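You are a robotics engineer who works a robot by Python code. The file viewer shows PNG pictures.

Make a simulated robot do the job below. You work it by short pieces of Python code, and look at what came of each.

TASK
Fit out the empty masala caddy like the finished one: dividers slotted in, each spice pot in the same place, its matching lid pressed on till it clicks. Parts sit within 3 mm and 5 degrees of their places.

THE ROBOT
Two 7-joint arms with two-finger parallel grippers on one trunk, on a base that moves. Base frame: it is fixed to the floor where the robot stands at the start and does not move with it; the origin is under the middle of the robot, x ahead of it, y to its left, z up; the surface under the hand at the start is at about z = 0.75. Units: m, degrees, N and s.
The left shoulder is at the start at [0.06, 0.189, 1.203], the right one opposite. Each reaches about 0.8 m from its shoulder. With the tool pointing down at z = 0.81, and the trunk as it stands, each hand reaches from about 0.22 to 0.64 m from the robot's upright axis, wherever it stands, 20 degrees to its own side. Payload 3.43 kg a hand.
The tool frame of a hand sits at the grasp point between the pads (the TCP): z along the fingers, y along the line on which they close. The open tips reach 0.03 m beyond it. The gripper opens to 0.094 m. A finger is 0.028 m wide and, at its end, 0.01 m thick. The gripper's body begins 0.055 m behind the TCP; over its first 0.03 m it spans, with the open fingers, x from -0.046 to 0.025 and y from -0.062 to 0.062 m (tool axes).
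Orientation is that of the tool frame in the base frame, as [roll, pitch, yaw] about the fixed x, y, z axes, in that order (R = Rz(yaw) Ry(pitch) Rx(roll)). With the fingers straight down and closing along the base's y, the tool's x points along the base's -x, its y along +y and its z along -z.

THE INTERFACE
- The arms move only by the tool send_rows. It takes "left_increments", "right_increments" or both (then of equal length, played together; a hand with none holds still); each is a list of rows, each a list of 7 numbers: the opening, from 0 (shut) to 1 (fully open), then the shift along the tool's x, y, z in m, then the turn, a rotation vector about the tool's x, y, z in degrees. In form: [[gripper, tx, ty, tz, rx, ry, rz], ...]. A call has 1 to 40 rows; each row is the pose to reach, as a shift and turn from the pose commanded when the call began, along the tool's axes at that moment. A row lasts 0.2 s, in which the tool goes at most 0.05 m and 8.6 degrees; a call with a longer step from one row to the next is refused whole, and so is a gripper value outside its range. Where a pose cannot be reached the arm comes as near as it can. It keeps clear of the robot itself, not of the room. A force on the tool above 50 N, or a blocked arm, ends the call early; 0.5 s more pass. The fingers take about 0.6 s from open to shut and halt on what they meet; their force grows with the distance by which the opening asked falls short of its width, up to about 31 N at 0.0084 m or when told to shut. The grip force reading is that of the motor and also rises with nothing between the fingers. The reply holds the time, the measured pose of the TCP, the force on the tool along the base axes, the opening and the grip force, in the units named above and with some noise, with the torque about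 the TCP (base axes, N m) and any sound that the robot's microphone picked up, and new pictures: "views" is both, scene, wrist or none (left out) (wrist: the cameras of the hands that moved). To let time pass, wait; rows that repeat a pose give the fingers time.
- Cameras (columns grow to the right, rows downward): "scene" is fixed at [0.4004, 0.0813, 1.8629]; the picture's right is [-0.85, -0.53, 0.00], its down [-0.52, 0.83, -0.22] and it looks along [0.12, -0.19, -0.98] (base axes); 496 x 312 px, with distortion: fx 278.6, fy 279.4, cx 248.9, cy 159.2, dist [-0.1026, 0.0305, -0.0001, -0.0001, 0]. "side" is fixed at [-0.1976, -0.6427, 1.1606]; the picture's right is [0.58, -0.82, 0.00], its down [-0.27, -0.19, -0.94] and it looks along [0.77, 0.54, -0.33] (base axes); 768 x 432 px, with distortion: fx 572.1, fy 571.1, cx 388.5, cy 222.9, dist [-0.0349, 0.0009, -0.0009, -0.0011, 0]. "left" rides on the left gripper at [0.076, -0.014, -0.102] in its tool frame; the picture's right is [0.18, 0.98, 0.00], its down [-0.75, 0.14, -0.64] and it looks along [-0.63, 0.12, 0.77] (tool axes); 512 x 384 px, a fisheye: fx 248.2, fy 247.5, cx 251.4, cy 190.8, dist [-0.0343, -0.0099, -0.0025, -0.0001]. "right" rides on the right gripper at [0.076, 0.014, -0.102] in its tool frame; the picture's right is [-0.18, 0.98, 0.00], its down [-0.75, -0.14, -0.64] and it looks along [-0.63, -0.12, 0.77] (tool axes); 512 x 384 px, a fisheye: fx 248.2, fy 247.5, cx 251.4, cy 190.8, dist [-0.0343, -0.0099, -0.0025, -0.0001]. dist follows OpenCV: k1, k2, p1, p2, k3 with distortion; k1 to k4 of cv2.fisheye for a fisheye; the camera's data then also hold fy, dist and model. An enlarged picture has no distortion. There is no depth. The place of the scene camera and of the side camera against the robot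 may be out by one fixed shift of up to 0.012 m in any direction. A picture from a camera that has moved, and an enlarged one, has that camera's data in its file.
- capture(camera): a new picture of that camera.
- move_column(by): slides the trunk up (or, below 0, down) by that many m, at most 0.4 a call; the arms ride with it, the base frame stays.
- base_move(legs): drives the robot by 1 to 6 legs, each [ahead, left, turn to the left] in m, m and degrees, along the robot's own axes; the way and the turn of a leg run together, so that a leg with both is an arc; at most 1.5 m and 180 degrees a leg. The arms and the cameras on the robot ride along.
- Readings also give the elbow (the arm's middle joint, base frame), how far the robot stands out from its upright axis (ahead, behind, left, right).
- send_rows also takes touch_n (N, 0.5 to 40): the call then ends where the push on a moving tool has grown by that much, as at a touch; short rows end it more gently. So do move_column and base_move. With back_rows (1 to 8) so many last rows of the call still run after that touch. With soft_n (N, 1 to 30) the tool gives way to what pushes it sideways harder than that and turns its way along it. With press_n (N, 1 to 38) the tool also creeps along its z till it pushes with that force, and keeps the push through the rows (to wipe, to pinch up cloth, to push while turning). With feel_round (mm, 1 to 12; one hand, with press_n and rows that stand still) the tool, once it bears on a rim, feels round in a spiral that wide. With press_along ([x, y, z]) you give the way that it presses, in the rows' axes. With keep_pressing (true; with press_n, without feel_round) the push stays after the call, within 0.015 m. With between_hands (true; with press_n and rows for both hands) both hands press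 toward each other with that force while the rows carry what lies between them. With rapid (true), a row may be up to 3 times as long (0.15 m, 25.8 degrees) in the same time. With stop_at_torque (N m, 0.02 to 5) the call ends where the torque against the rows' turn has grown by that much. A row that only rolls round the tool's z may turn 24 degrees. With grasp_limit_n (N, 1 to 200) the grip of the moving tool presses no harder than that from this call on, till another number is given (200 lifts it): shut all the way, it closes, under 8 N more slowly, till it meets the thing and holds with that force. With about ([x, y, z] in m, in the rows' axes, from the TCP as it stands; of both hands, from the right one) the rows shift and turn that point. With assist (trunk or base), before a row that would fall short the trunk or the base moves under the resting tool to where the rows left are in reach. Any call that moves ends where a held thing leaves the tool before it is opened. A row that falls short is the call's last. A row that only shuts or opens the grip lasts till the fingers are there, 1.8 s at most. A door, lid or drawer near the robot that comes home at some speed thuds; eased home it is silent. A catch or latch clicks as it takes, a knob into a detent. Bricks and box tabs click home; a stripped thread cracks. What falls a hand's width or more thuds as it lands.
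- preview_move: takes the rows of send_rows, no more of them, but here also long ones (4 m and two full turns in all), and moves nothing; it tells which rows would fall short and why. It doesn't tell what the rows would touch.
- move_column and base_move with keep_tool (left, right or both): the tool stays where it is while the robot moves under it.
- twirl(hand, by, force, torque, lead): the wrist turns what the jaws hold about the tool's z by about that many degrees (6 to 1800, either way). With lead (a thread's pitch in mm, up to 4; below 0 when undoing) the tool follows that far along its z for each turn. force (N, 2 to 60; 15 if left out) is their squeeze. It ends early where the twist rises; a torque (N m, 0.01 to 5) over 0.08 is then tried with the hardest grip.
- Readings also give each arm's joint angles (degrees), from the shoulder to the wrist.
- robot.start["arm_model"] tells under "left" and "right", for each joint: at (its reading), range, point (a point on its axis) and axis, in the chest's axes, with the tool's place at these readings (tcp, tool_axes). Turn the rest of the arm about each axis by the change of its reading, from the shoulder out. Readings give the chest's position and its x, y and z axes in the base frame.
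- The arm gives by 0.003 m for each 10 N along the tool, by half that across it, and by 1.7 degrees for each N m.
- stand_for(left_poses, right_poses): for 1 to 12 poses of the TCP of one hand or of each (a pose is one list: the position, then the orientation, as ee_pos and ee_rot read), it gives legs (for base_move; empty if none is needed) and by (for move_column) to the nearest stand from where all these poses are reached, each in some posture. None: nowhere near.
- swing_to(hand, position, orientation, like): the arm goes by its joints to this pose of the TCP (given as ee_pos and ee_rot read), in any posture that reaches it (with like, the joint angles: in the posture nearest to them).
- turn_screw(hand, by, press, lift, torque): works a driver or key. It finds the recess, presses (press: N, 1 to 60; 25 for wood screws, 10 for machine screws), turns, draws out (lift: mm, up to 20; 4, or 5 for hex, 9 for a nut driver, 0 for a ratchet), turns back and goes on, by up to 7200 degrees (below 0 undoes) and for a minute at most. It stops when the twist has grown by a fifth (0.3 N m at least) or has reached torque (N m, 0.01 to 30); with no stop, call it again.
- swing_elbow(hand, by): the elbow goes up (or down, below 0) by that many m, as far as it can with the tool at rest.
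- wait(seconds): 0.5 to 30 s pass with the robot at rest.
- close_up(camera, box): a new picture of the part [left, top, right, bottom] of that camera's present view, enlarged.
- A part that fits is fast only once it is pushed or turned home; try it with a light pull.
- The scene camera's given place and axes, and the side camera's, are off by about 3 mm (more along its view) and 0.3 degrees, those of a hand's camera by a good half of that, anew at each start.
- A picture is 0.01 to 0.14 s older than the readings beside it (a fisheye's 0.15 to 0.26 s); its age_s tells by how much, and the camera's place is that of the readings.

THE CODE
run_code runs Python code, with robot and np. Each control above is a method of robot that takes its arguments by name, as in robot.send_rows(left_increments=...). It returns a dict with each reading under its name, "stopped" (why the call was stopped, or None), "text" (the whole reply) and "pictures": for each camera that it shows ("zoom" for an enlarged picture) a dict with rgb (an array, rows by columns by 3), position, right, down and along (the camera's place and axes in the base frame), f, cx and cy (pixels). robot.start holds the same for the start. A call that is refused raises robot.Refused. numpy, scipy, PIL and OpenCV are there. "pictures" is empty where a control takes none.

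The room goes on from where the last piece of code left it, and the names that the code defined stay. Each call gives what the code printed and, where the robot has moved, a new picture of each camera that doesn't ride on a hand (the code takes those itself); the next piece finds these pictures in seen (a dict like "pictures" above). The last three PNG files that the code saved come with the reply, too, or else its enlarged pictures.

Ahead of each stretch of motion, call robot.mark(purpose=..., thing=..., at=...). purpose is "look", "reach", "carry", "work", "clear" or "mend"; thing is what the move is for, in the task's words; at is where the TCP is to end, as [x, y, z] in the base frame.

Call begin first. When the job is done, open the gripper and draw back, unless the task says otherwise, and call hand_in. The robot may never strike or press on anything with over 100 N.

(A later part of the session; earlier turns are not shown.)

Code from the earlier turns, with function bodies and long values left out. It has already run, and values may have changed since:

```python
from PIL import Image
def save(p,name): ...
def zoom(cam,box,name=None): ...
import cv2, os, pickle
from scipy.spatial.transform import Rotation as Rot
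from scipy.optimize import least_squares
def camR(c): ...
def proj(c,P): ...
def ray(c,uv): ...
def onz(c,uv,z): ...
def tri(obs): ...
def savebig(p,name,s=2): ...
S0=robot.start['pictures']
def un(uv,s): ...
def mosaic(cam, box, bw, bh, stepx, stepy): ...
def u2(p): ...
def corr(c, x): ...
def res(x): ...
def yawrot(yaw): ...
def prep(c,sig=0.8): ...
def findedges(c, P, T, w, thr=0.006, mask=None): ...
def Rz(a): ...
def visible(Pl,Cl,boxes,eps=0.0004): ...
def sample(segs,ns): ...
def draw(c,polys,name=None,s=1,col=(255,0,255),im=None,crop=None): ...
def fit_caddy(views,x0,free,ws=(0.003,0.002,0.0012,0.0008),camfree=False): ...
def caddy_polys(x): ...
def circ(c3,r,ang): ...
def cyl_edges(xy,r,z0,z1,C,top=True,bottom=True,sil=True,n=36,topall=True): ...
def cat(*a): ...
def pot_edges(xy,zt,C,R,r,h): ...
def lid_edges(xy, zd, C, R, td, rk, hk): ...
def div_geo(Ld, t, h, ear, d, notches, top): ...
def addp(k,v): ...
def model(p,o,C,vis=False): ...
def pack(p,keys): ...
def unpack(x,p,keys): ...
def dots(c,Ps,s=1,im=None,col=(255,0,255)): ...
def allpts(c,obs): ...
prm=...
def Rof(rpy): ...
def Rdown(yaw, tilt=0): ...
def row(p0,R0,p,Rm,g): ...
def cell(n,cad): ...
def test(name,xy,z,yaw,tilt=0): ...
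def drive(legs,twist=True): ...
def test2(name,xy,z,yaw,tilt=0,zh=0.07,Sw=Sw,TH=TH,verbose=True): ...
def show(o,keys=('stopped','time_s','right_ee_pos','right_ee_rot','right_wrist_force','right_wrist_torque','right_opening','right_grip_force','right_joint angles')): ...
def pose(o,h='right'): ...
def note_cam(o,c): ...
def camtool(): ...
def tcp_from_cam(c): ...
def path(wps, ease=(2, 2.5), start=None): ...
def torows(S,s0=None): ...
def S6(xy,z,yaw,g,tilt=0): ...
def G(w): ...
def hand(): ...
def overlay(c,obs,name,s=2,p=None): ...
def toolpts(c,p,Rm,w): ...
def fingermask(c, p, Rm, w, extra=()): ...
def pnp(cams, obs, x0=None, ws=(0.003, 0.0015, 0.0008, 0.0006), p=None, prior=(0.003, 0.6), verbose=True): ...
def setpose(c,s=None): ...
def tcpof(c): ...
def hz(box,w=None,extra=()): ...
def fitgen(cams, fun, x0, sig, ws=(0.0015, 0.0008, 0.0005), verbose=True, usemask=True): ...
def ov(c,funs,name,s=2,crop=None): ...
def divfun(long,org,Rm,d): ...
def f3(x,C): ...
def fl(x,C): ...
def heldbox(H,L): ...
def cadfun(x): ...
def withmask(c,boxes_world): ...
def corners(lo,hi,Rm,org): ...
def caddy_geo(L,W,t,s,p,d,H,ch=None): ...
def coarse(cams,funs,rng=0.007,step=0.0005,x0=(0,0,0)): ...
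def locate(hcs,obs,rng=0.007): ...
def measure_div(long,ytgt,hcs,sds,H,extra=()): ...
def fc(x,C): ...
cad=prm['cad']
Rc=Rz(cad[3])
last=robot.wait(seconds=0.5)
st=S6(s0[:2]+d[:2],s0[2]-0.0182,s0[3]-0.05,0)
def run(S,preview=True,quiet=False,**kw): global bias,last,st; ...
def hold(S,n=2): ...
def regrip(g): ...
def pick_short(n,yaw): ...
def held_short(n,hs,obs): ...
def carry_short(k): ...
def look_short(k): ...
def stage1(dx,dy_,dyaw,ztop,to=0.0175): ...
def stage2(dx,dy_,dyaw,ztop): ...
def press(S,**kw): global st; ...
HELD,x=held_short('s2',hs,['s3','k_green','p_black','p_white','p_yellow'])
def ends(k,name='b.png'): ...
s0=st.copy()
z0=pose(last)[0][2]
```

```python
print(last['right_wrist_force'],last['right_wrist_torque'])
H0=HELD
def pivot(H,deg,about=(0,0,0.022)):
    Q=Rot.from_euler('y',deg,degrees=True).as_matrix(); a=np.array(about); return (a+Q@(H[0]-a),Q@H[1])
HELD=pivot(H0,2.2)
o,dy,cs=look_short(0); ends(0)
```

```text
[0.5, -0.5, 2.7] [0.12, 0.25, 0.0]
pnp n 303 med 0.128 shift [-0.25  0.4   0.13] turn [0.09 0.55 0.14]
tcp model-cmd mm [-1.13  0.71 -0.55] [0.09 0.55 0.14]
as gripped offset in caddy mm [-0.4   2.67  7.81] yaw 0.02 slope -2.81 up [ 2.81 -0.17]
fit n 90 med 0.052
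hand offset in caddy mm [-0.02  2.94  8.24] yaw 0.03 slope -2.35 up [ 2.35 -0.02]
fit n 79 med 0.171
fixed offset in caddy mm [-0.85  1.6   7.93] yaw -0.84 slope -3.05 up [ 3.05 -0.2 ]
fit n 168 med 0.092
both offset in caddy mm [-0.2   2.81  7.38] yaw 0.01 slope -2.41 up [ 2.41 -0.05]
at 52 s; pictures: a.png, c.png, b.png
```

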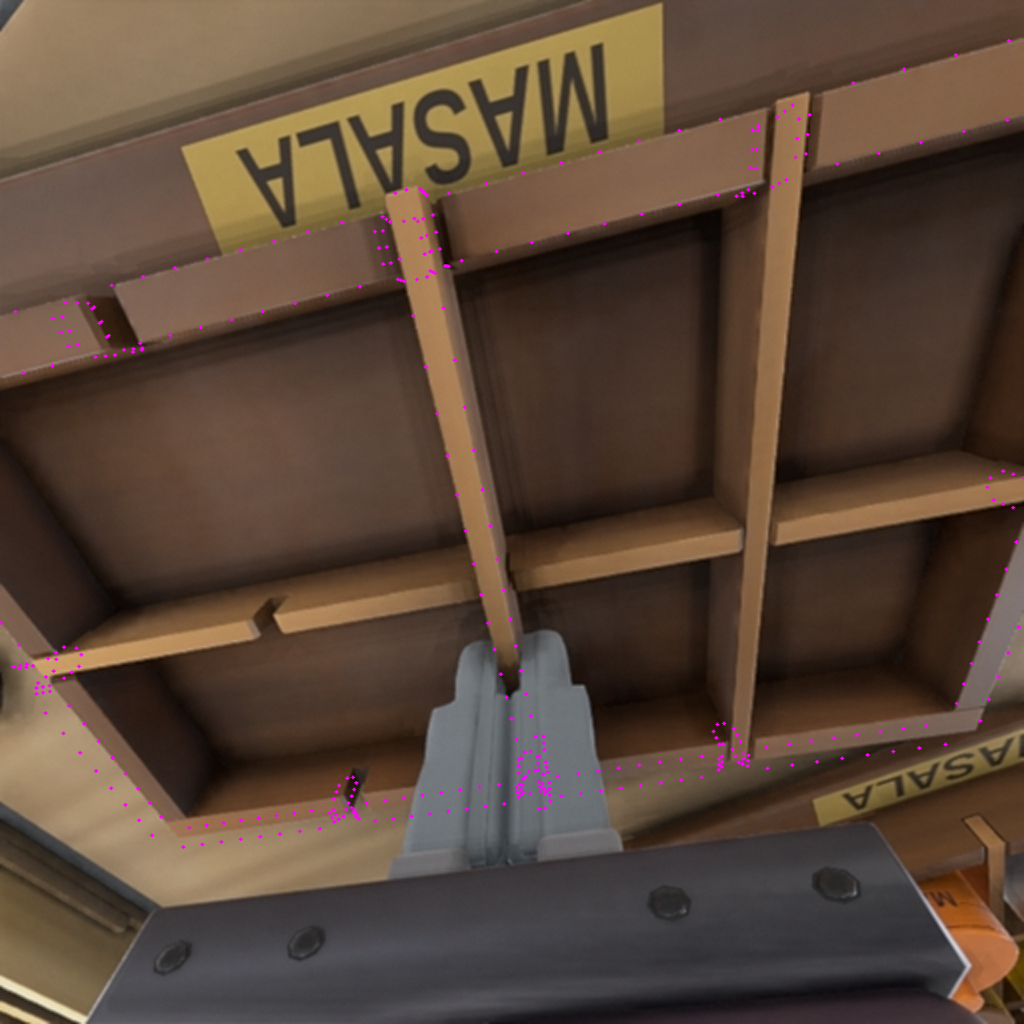

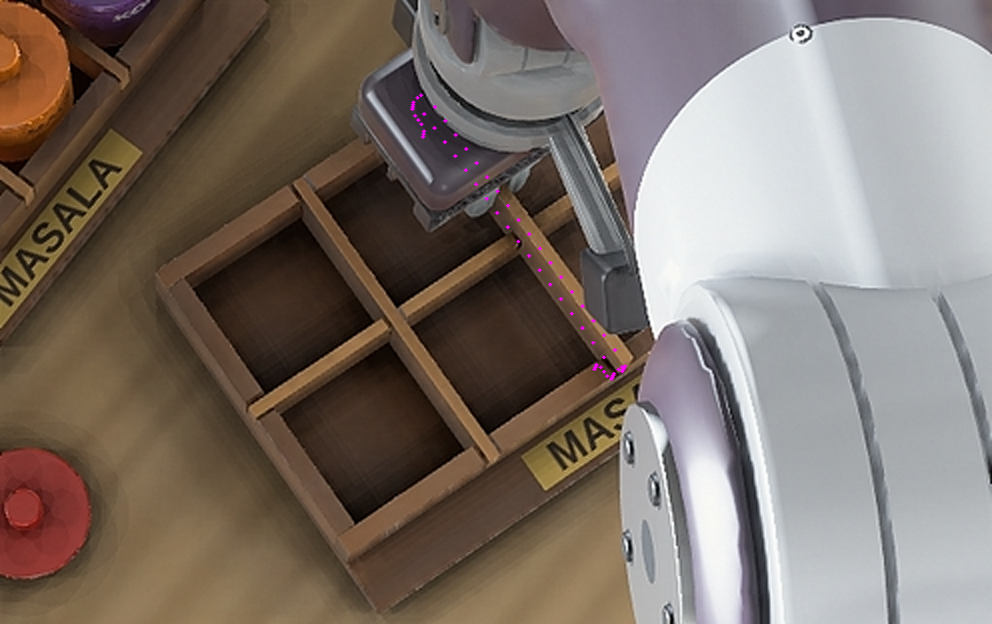

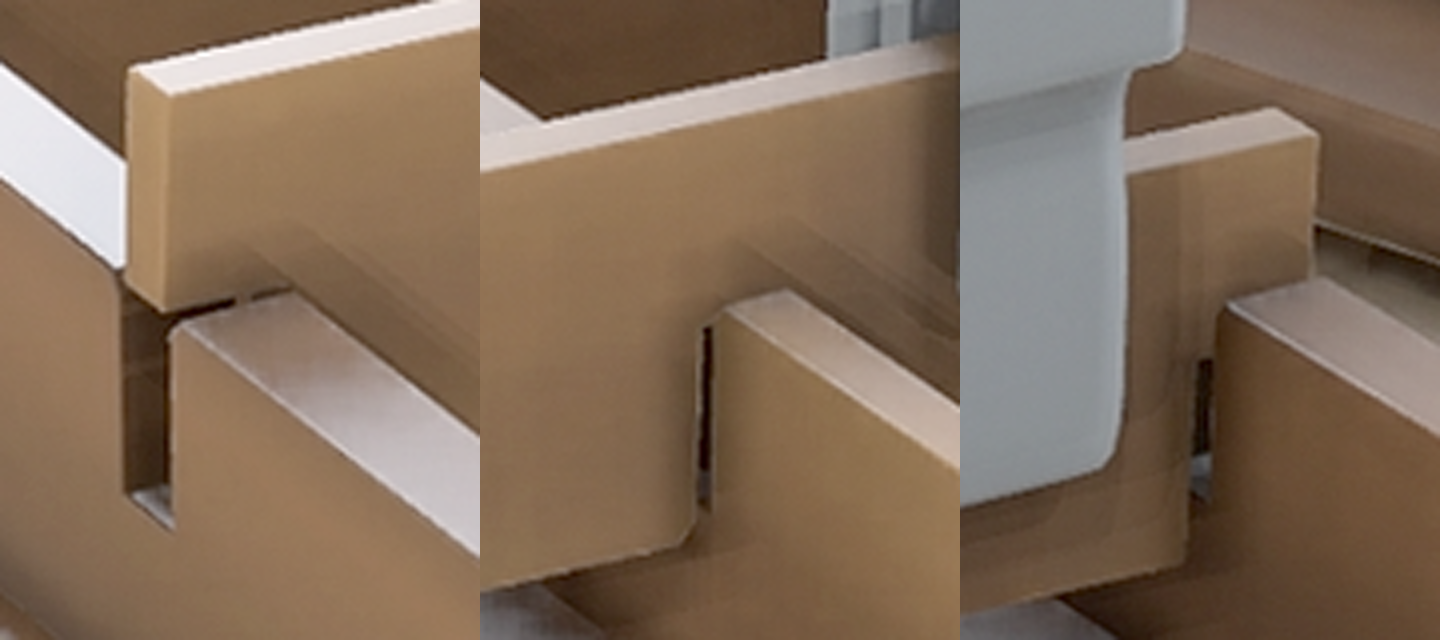

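```python
def locate(hcs,obs,rng=0.004):
    g=pose(last)[0]-st[:3]+np.array([0.0011,0.0005,-0.0008])
    s=coarse(hcs,[(lambda C,o=o:model(prm,o,C,True)) for o in obs],rng,x0=g)
    return pnp(hcs,obs,x0=np.r_[s,0,0,0],ws=(0.0015,0.0008,0.0005),prior=(0.005,0.4))
HELD=pivot(H0,1.2)
o,dy,cs=look_short(0)
```

```text
pnp n 389 med 0.116 shift [-1.35 -2.19  4.01] turn [-0.1   0.48  0.17]
tcp model-cmd mm [-2.08 -2.18  3.56] [-0.1   0.48  0.17]
as gripped offset in caddy mm [-0.19 -0.41 11.35] yaw 0.05 slope -1.67 up [ 1.67 -0.03]
fit n 91 med 0.053
hand offset in caddy mm [ 0.02 -0.22 11.74] yaw 0.15 slope -1.43 up [1.43 0.06]
fit n 127 med 0.097
fixed offset in caddy mm [ 0.36 -0.18 11.56] yaw -0.01 slope -2.04 up [2.04 0.09]
fit n 220 med 0.081
both offset in caddy mm [ 0.27 -0.24 11.61] yaw 0.01 slope -2.01 up [2.01 0.14]
at 52 s; pictures: a.png, b.png, c.png
```

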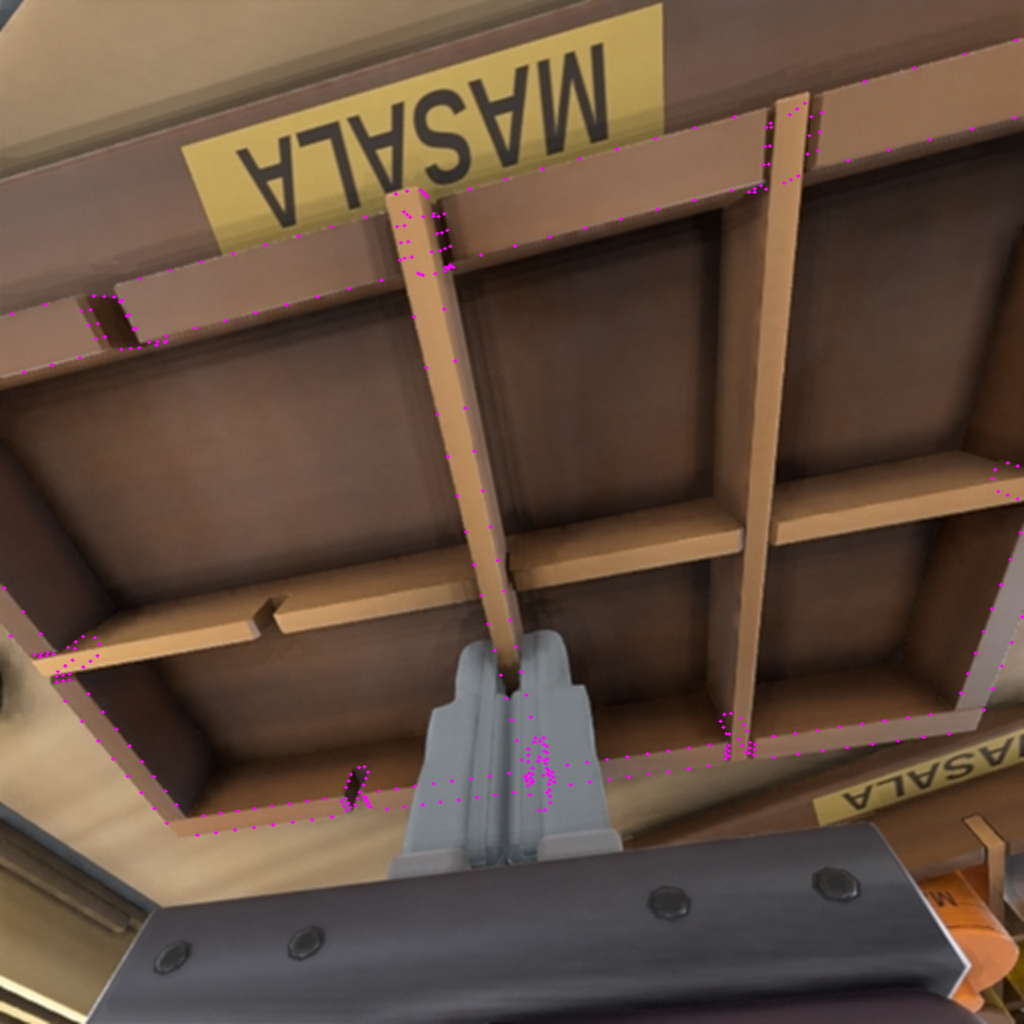

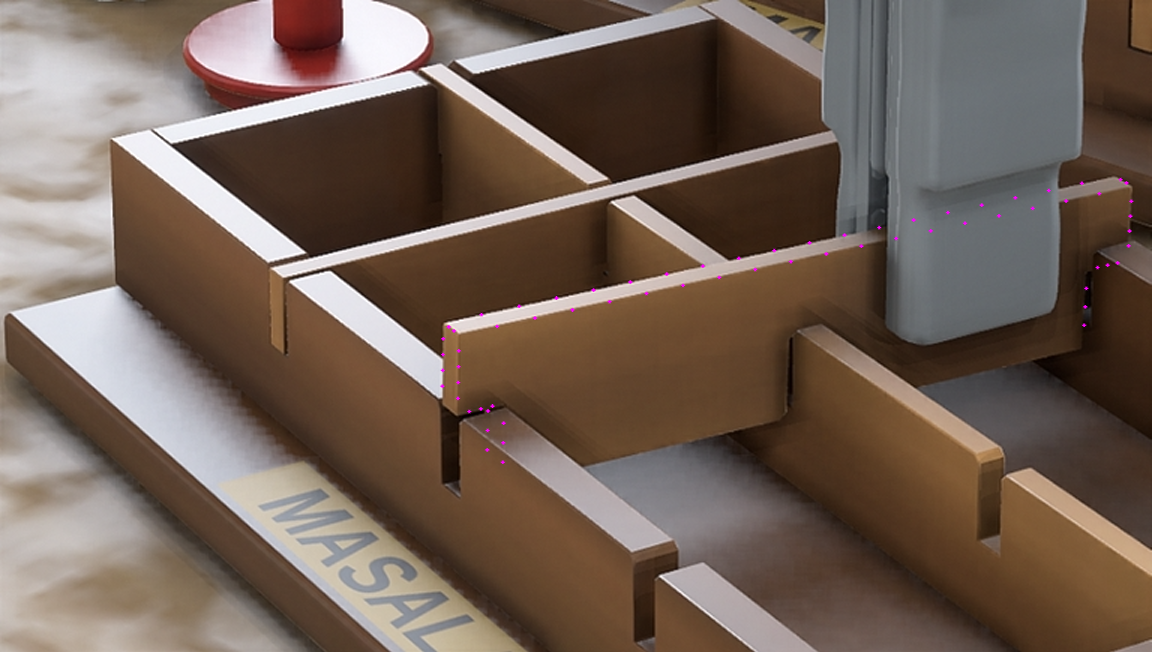

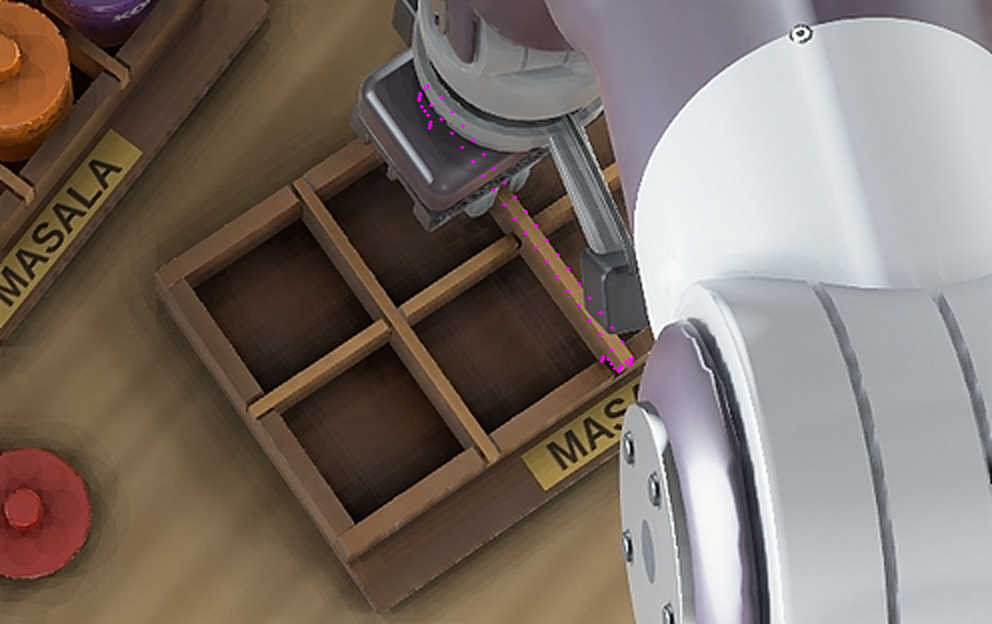

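```python
pm,Rmm=tcpof(cs[0])
Rdiv=Rc@Rot.from_euler('y',1.9,degrees=True).as_matrix()@Rz(90)
Rdiv=Rdiv if (Rmm.T@Rdiv)[:,1]@H0[1][:,1]>0 else Rdiv@Rz(180)
HELD=(Rmm.T@(cad[:3]+Rc@[0.00027,-0.00024,0.01161]-pm),Rmm.T@Rdiv); print(HELD,H0)
Eo=Rot.from_rotvec([-0.33,0.05,0.2],degrees=True).as_matrix(); Po=np.array([-0.0014,-0.0022,0.0025])
def solve_cmd(target,Hd,yaw):
    def e(z):
        Rm=Eo@Rdown(yaw,z[3]); A=Rc.T@Rm@Hd[1]; ax=A[:,1]*np.sign(A[0,1])
        return np.r_[Rc.T@(z[:3]+Po+Rm@Hd[0]-cad[:3])-target,ax[2]]*1e3
    return least_squares(e,np.r_[st[:3],0]).x
z=solve_cmd(np.array([0.00025,0,0.0150]),HELD,st[3]); print(z,z[:3]-st[:3])
robot.mark(purpose='mend',thing='short divider',at=[float(v) for v in z[:3]])
s0=st.copy(); s1=S6(z[:2],z[2],st[3],0,z[3])
S=[s0+(s1-s0)*np.array([a,a,b,a,a,0]) for a,b in((0.15,0.5),(0.6,0.85),(1,1),(1,1),(1,1),(1,1))]
run(S)
o,dy,cs=look_short(0); ends(0)
```

```text
(array([0.0278, 0.0003, 0.0145]), array([[-0.0006,  0.9997, -0.0262],
       [ 1.    ,  0.0005, -0.005 ],
       [-0.005 , -0.0262, -0.9996]])) (array([0.0284, 0.0001, 0.0154]), array([[ 0.0003,  1.    , -0.0012],
       [ 1.    , -0.0003, -0.0054],
       [-0.0054, -0.0012, -1.    ]]))
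[ 0.4614 -0.2355  0.8244  1.4132] [-0.001   0.0005  0.0054]
rows 6 t 53.2 cmd [  0.4614  -0.2355   0.8244 155.9637   1.4132   0.    ] err mm [ 0.  -2.3  2.8] deg [ 0.05  0.1  -0.26] F [0.2, -0.3, 0.4] open 0.0041 gf 30.9 j [88.0, 23.9, 72.6, 76.5, 6.0, 5.9, -34.1] chest z 1.2041
pnp n 394 med 0.121 shift [-0.59 -1.55  1.83] turn [-0.19  0.04 -0.35]
tcp model-cmd mm [-0.94 -2.29  1.94] [-0.19  0.04 -0.35]
as gripped offset in caddy mm [ 0.7   0.4  14.46] yaw -0.51 slope -0.04 up [ 0.04 -0.09]
fit n 93 med 0.056
hand offset in caddy mm [ 0.6   0.46 14.89] yaw -0.36 slope 0.30 up [-0.3  -0.04]
fit n 131 med 0.088
fixed offset in caddy mm [ 0.74  0.45 14.33] yaw -0.40 slope -0.26 up [0.26 0.12]
fit n 225 med 0.086
both offset in caddy mm [ 0.72  0.41 14.36] yaw -0.42 slope -0.23 up [0.23 0.08]
at 53 s; pictures: scene, side, a.png, c.png, b.png
```

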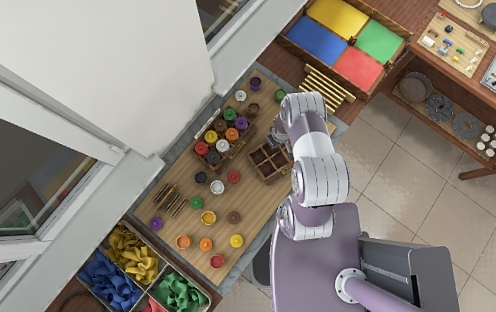

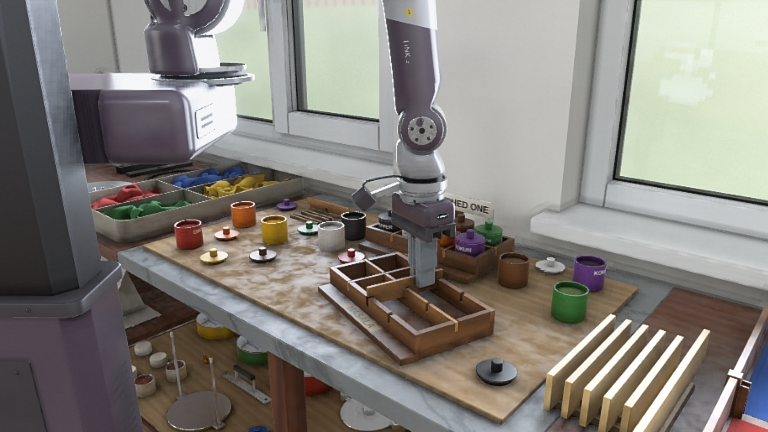

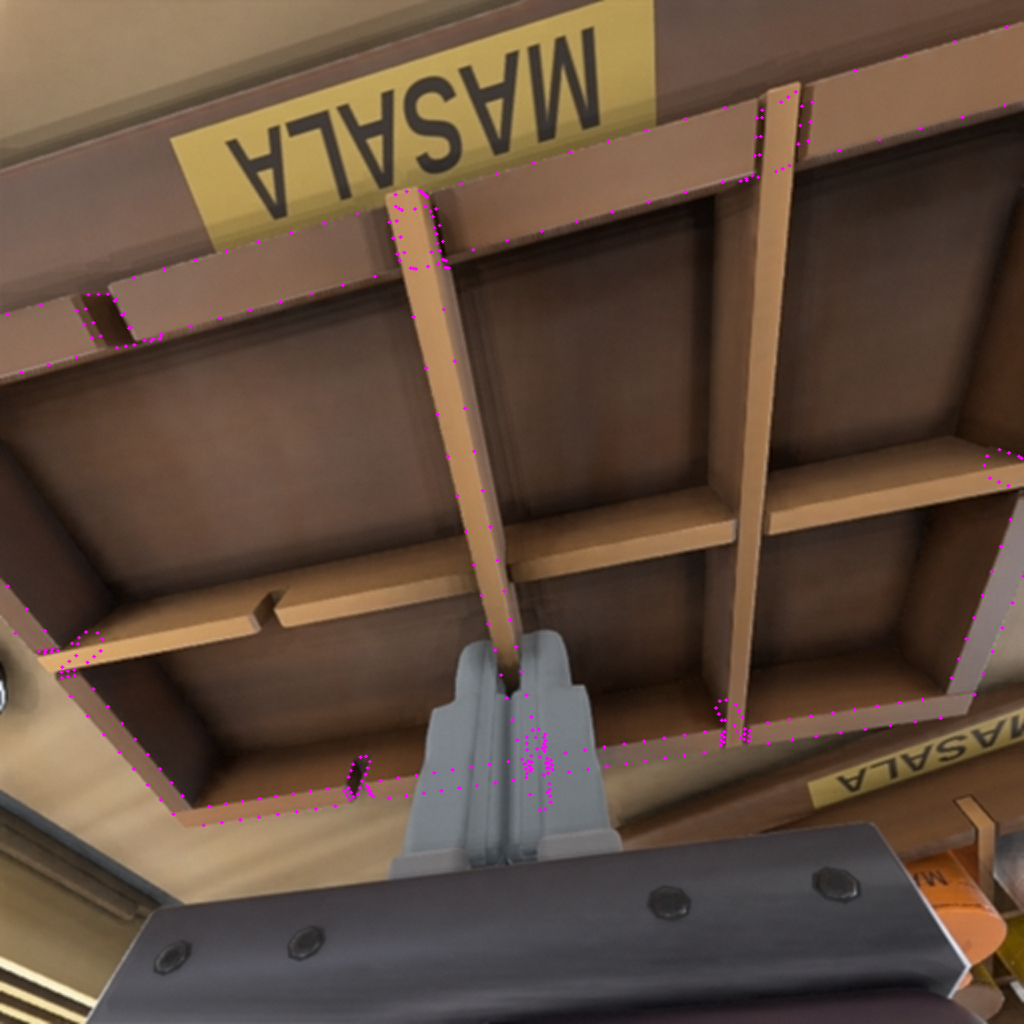

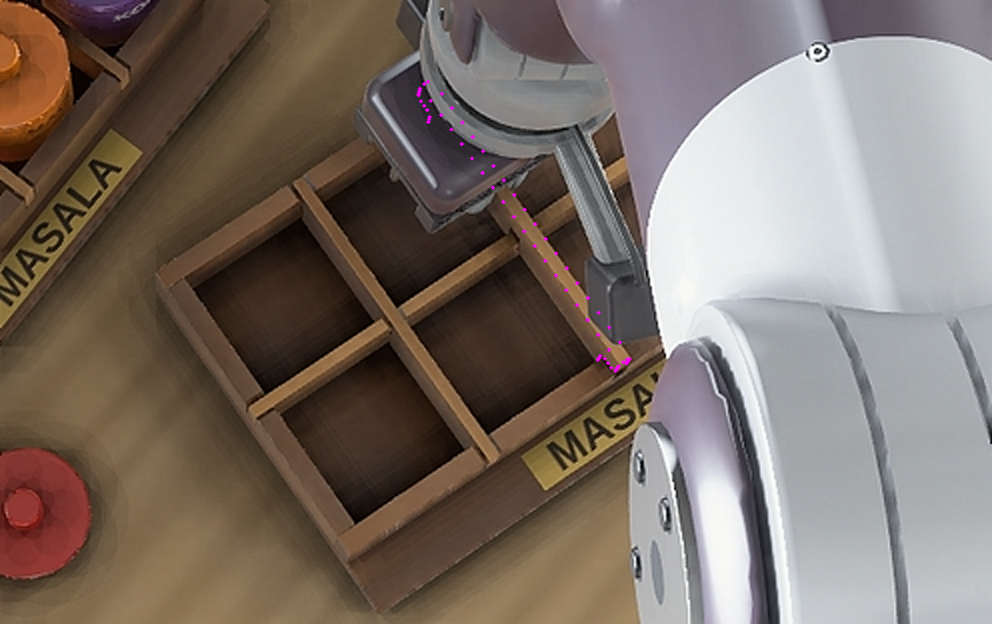

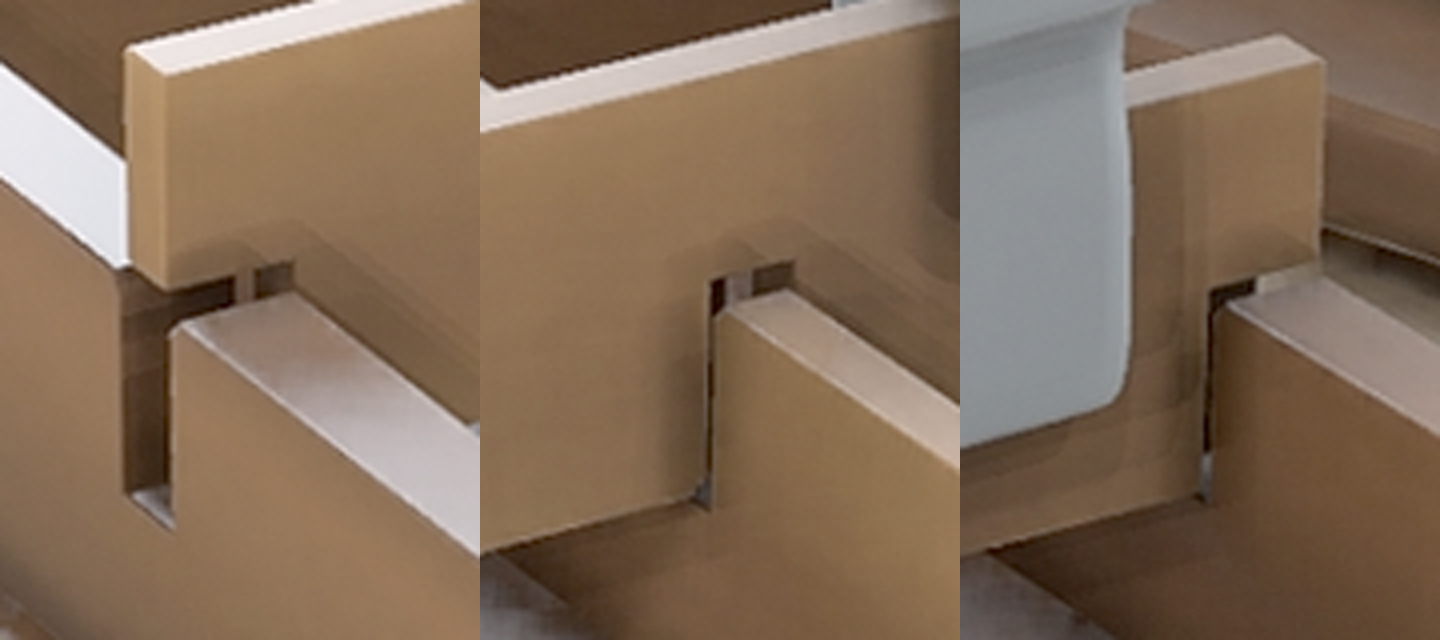

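```python
robot.mark(purpose='work',thing='short divider',at=[float(st[0]),float(st[1]),float(st[2]-0.0144)])
def stage2(dx,dy_,dyaw,ztop):
    d=Rc@np.array([-dx,-dy_,0]); s0=st.copy()
    zs=[z for z in[0.0162,0.0148,0.0136,0.012,0.010,0.007,0.004,0.0015,-0.0005,-0.0025] if z<ztop-0.0004]
    run([S6(s0[:2]+d[:2],s0[2]-ztop+z,s0[3]-dyaw,0,s0[4]) for z in [ztop-0.0002]+zs],touch_n=4); print('went down',s0[2]-st[2],'of',ztop)
    savebig(zoom('side',[325,245,500,345]),'a.png',1.5)
stage2(0.00035,0.0002,-0.4,0.0144)
```

```text
rows 9 t 54.7 cmd [  0.461   -0.2355   0.8227 156.3637   1.4132   0.    ] err mm [-0.7 -2.8  2.6] deg [ 0.05  0.1  -0.06] F [-1.3, -1.1, -1.2] open 0.0041 gf 31.0 j [88.2, 24.0, 72.9, 76.3, 6.2, 5.7, -34.9] chest z 1.2041
  >> ["stopped in row 5 (right hand): the force on the tool changed by as much as was asked; the commanded pose now lies on the row's line, as far along as the tool got"]
went down 0.0017279999999999518 of 0.0144
at 55 s; pictures: scene, side, a.png
```

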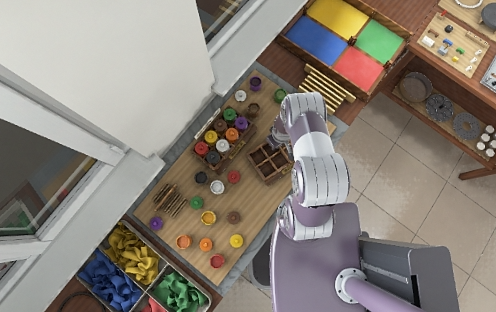

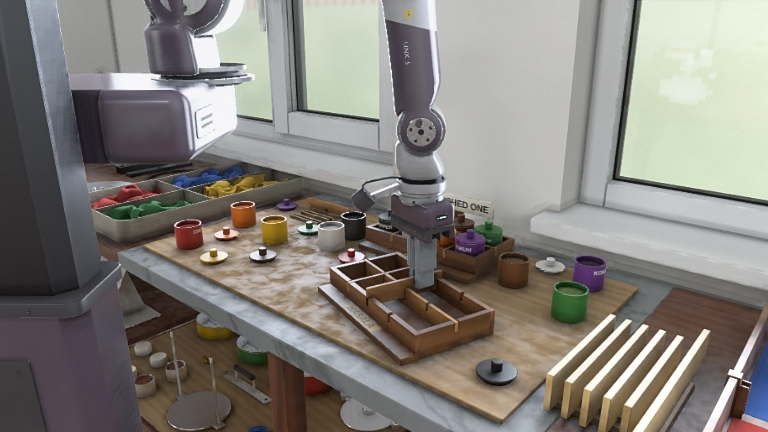

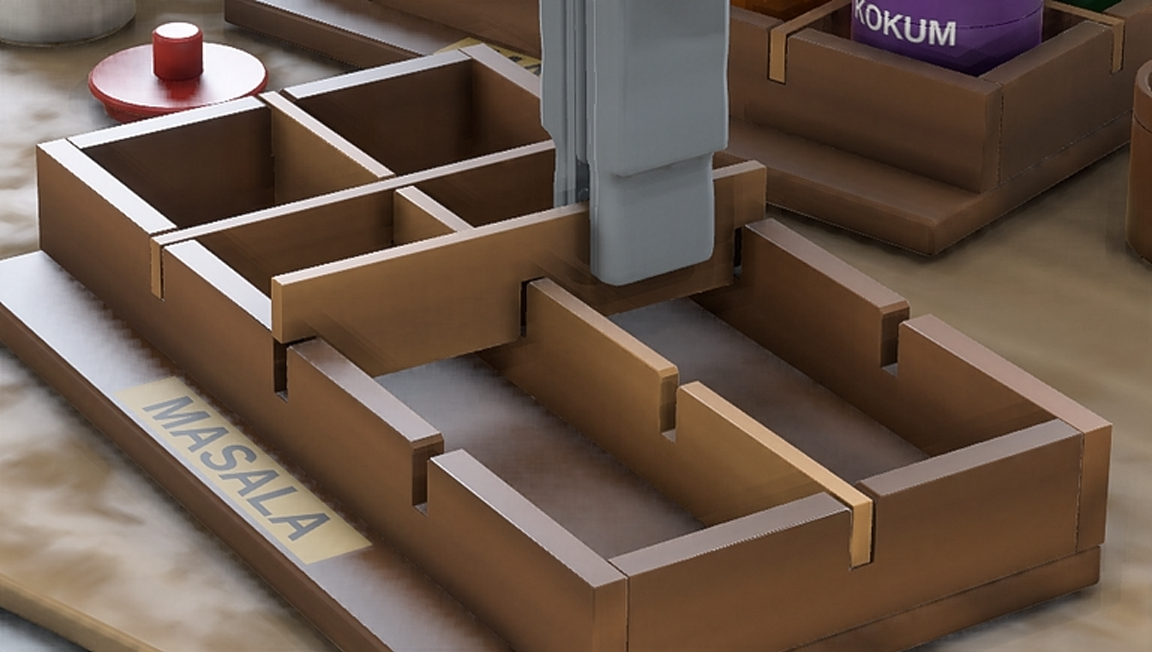

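```python
o,dy,cs=look_short(0); ends(0)
```

```text
pnp n 385 med 0.116 shift [-1.54 -1.1   2.12] turn [-0.22  0.05 -0.21]
tcp model-cmd mm [-1.8  -1.73  2.24] [-0.22  0.05 -0.21]
as gripped offset in caddy mm [-0.66  0.1  13.04] yaw 0.03 slope -0.04 up [ 0.04 -0.06]
fit n 91 med 0.047
hand offset in caddy mm [-0.83  0.09 13.4 ] yaw 0.20 slope 0.11 up [-0.11 -0.09]
fit n 128 med 0.101
fixed offset in caddy mm [-0.67  0.08 13.21] yaw 0.03 slope -0.63 up [0.63 0.01]
fit n 220 med 0.067
both offset in caddy mm [-0.68  0.06 13.23] yaw 0.06 slope -0.62 up [0.62 0.03]
at 55 s; pictures: a.png, c.png, b.png
```

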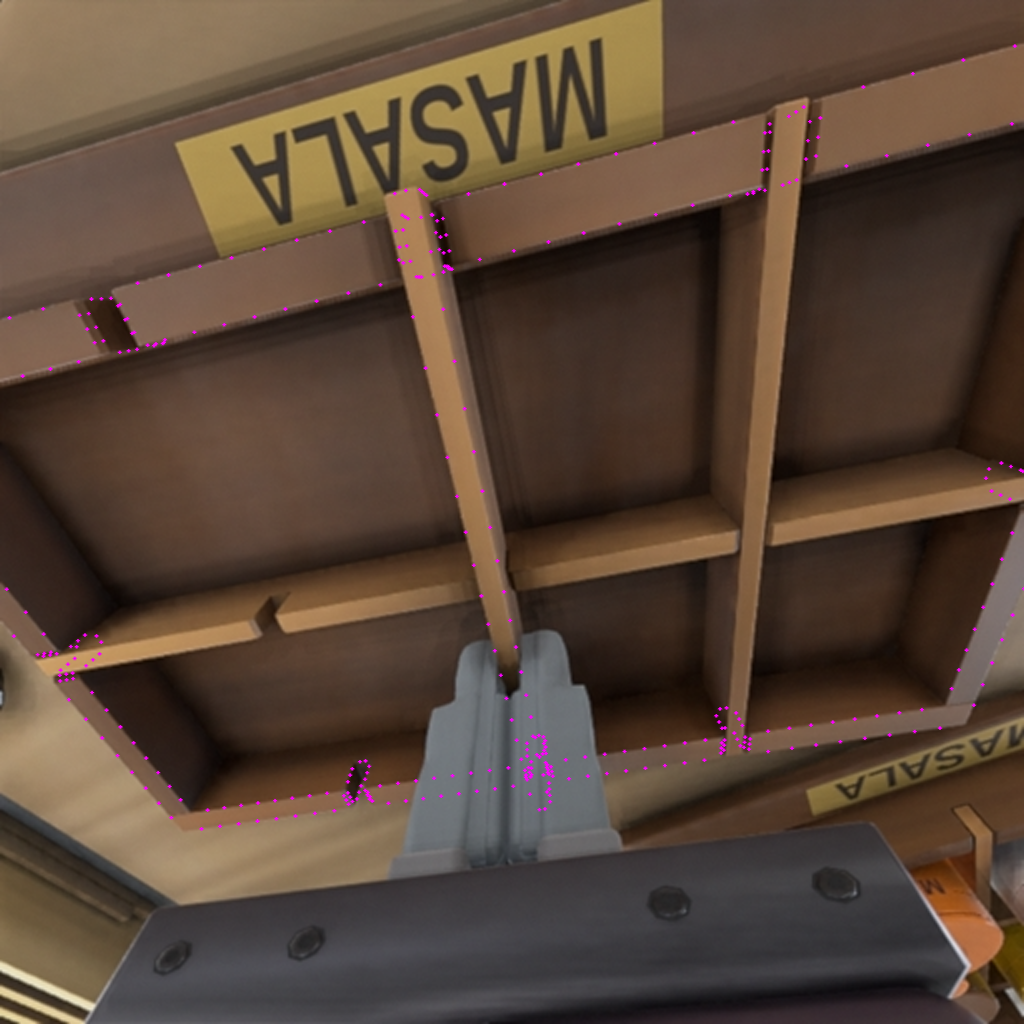

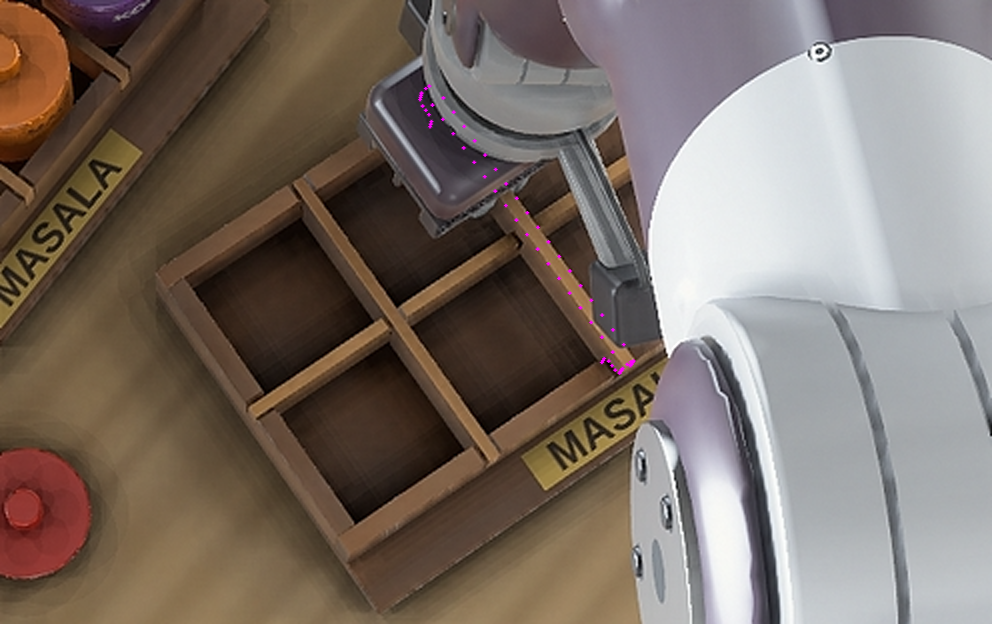

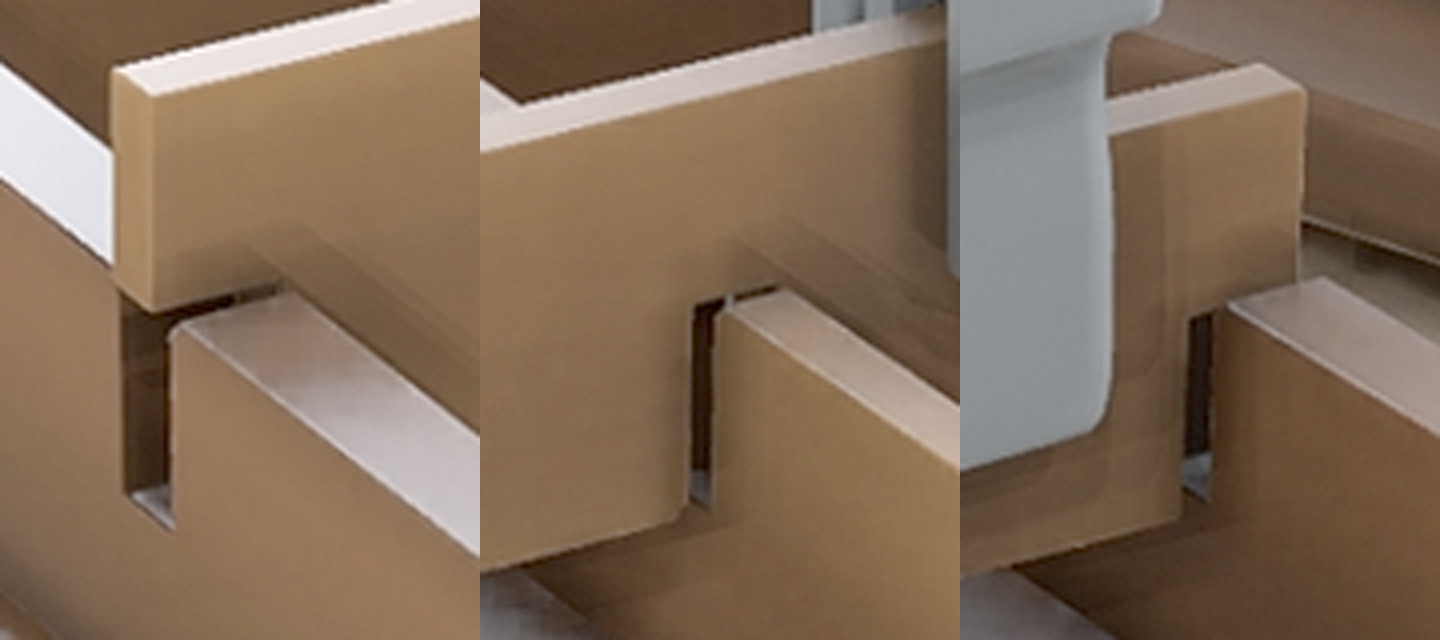

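```python
s0=st.copy(); z0=pose(last)[0][2]
S=[S6(s0[:2]+(Rc@[x,0,0])[:2],s0[2]-z,s0[3],0,s0[4]) for x,z in[(0.0009,0),(0.0017,0),(0.0019,0.0004),(0.0019,0.0015),(0.0018,0.0035),(0.0015,0.0065),(0.0013,0.0095),(0.0013,0.012),(0.0013,0.014),(0.0013,0.016)]]
run(S,touch_n=5); print('down',z0-pose(last)[0][2]); savebig(zoom('side',[345,255,473,327]),'a.png',1.5)
```

```text
rows 10 t 57.2 cmd [  0.4622  -0.236    0.8111 156.3637   1.4132   0.    ] err mm [-1.6 -2.7  2.6] deg [ 0.18  0.15 -0.26] F [1.1, 1.5, 0.1] open 0.0041 gf 31.0 j [88.3, 26.9, 73.2, 73.7, 7.0, 5.2, -35.7] chest z 1.2041
  >> ["stopped in row 10 (right hand): the force on the tool changed by as much as was asked; the commanded pose now lies on the row's line, as far along as the tool got"]
down 0.011600000000000055
at 57 s; pictures: scene, side, a.png
```

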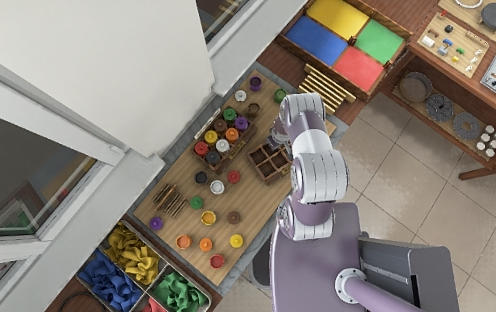

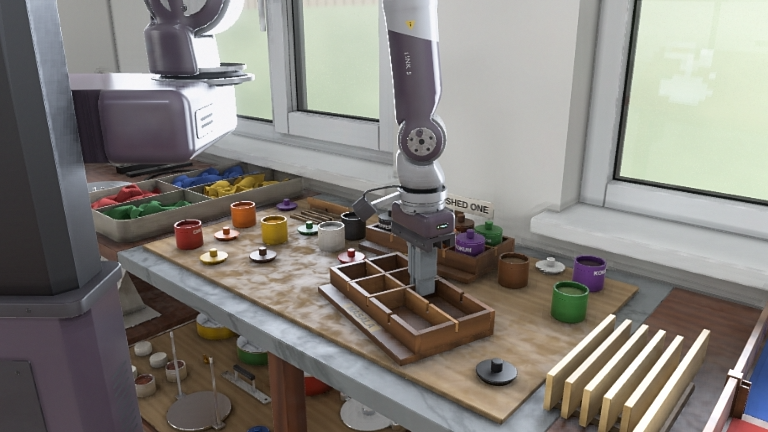

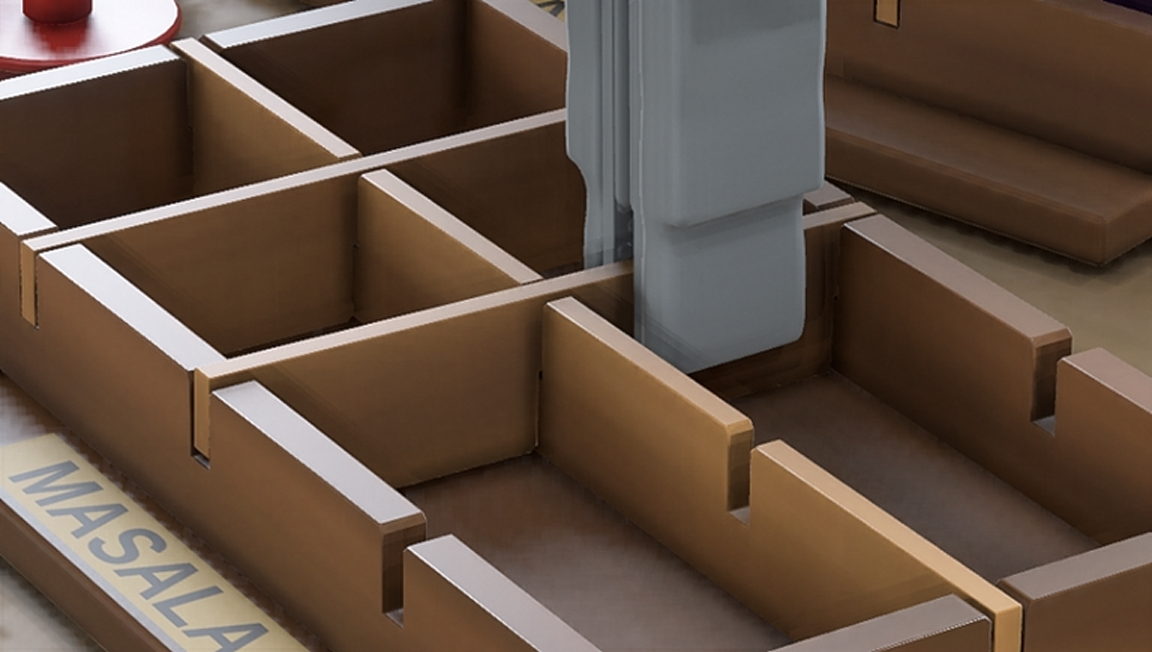

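```python
OFFD=np.array([-0.0003,-0.0007,-0.0001])
pick_short('s3',prm['s3'][2]+90)
hs=[hz([170,0,370,200]),hz([30,0,220,190]),hz([20,110,200,260]),hz([0,20,120,130])]
HELD,x=held_short('s3',hs,['k_green','p_orange','p_yellow','k_orange','k_purple'])
cs=[corr(c,x) for c in hs]; ov(cs[0],[lambda C:model(prm,'s3',C,True)],'a.png'); savebig(zoom('side',[325,245,500,345]),'b.png',1.5)
```

```text
rows 1 t 57.8 cmd [  0.4622  -0.236    0.8111 156.3637   1.4132   0.1915] err mm [-1.9 -2.8  2.6] deg [ 0.18  0.15 -0.26] F [0.2, -0.2, 0.0] open 0.0182 gf 0.0 j [88.2, 26.9, 73.0, 73.8, 6.7, 5.1, -35.5] chest z 1.2041
rows 19 t 62.0 cmd [ 0.7187  0.146   0.7996 84.0917  0.      0.1915] err mm [-2.8 -2.1  3. ] deg [-0.12 -0.19  0.21] F [0.4, 0.2, -0.1] open 0.0182 gf 0.0 j [16.2, 59.5, 42.6, 45.2, -0.2, 32.5, 115.4] chest z 1.2035
rows 1 t 62.5 cmd [ 0.7187  0.146   0.7996 84.0917  0.      0.    ] err mm [-3.  -2.   3.1] deg [-0.11 -0.09  0.11] F [0.2, 0.0, 1.2] open 0.0045 gf 31.0 j [16.2, 59.4, 42.6, 45.2, -0.3, 32.6, 115.5] chest z 1.2035
pnp n 478 med 0.194 shift [-0.96  0.38  1.4 ] turn [-0.18 -0.05  0.22]
fit n 60 med 0.055
moved [-0.0002  0.0003  0.2663] model-cmd [-0.0006 -0.      0.0016] held [0.0292 0.0002 0.0166] [ 1.     -0.0009 -0.0031]
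at 63 s; pictures: scene, side, a.png, b.png
```

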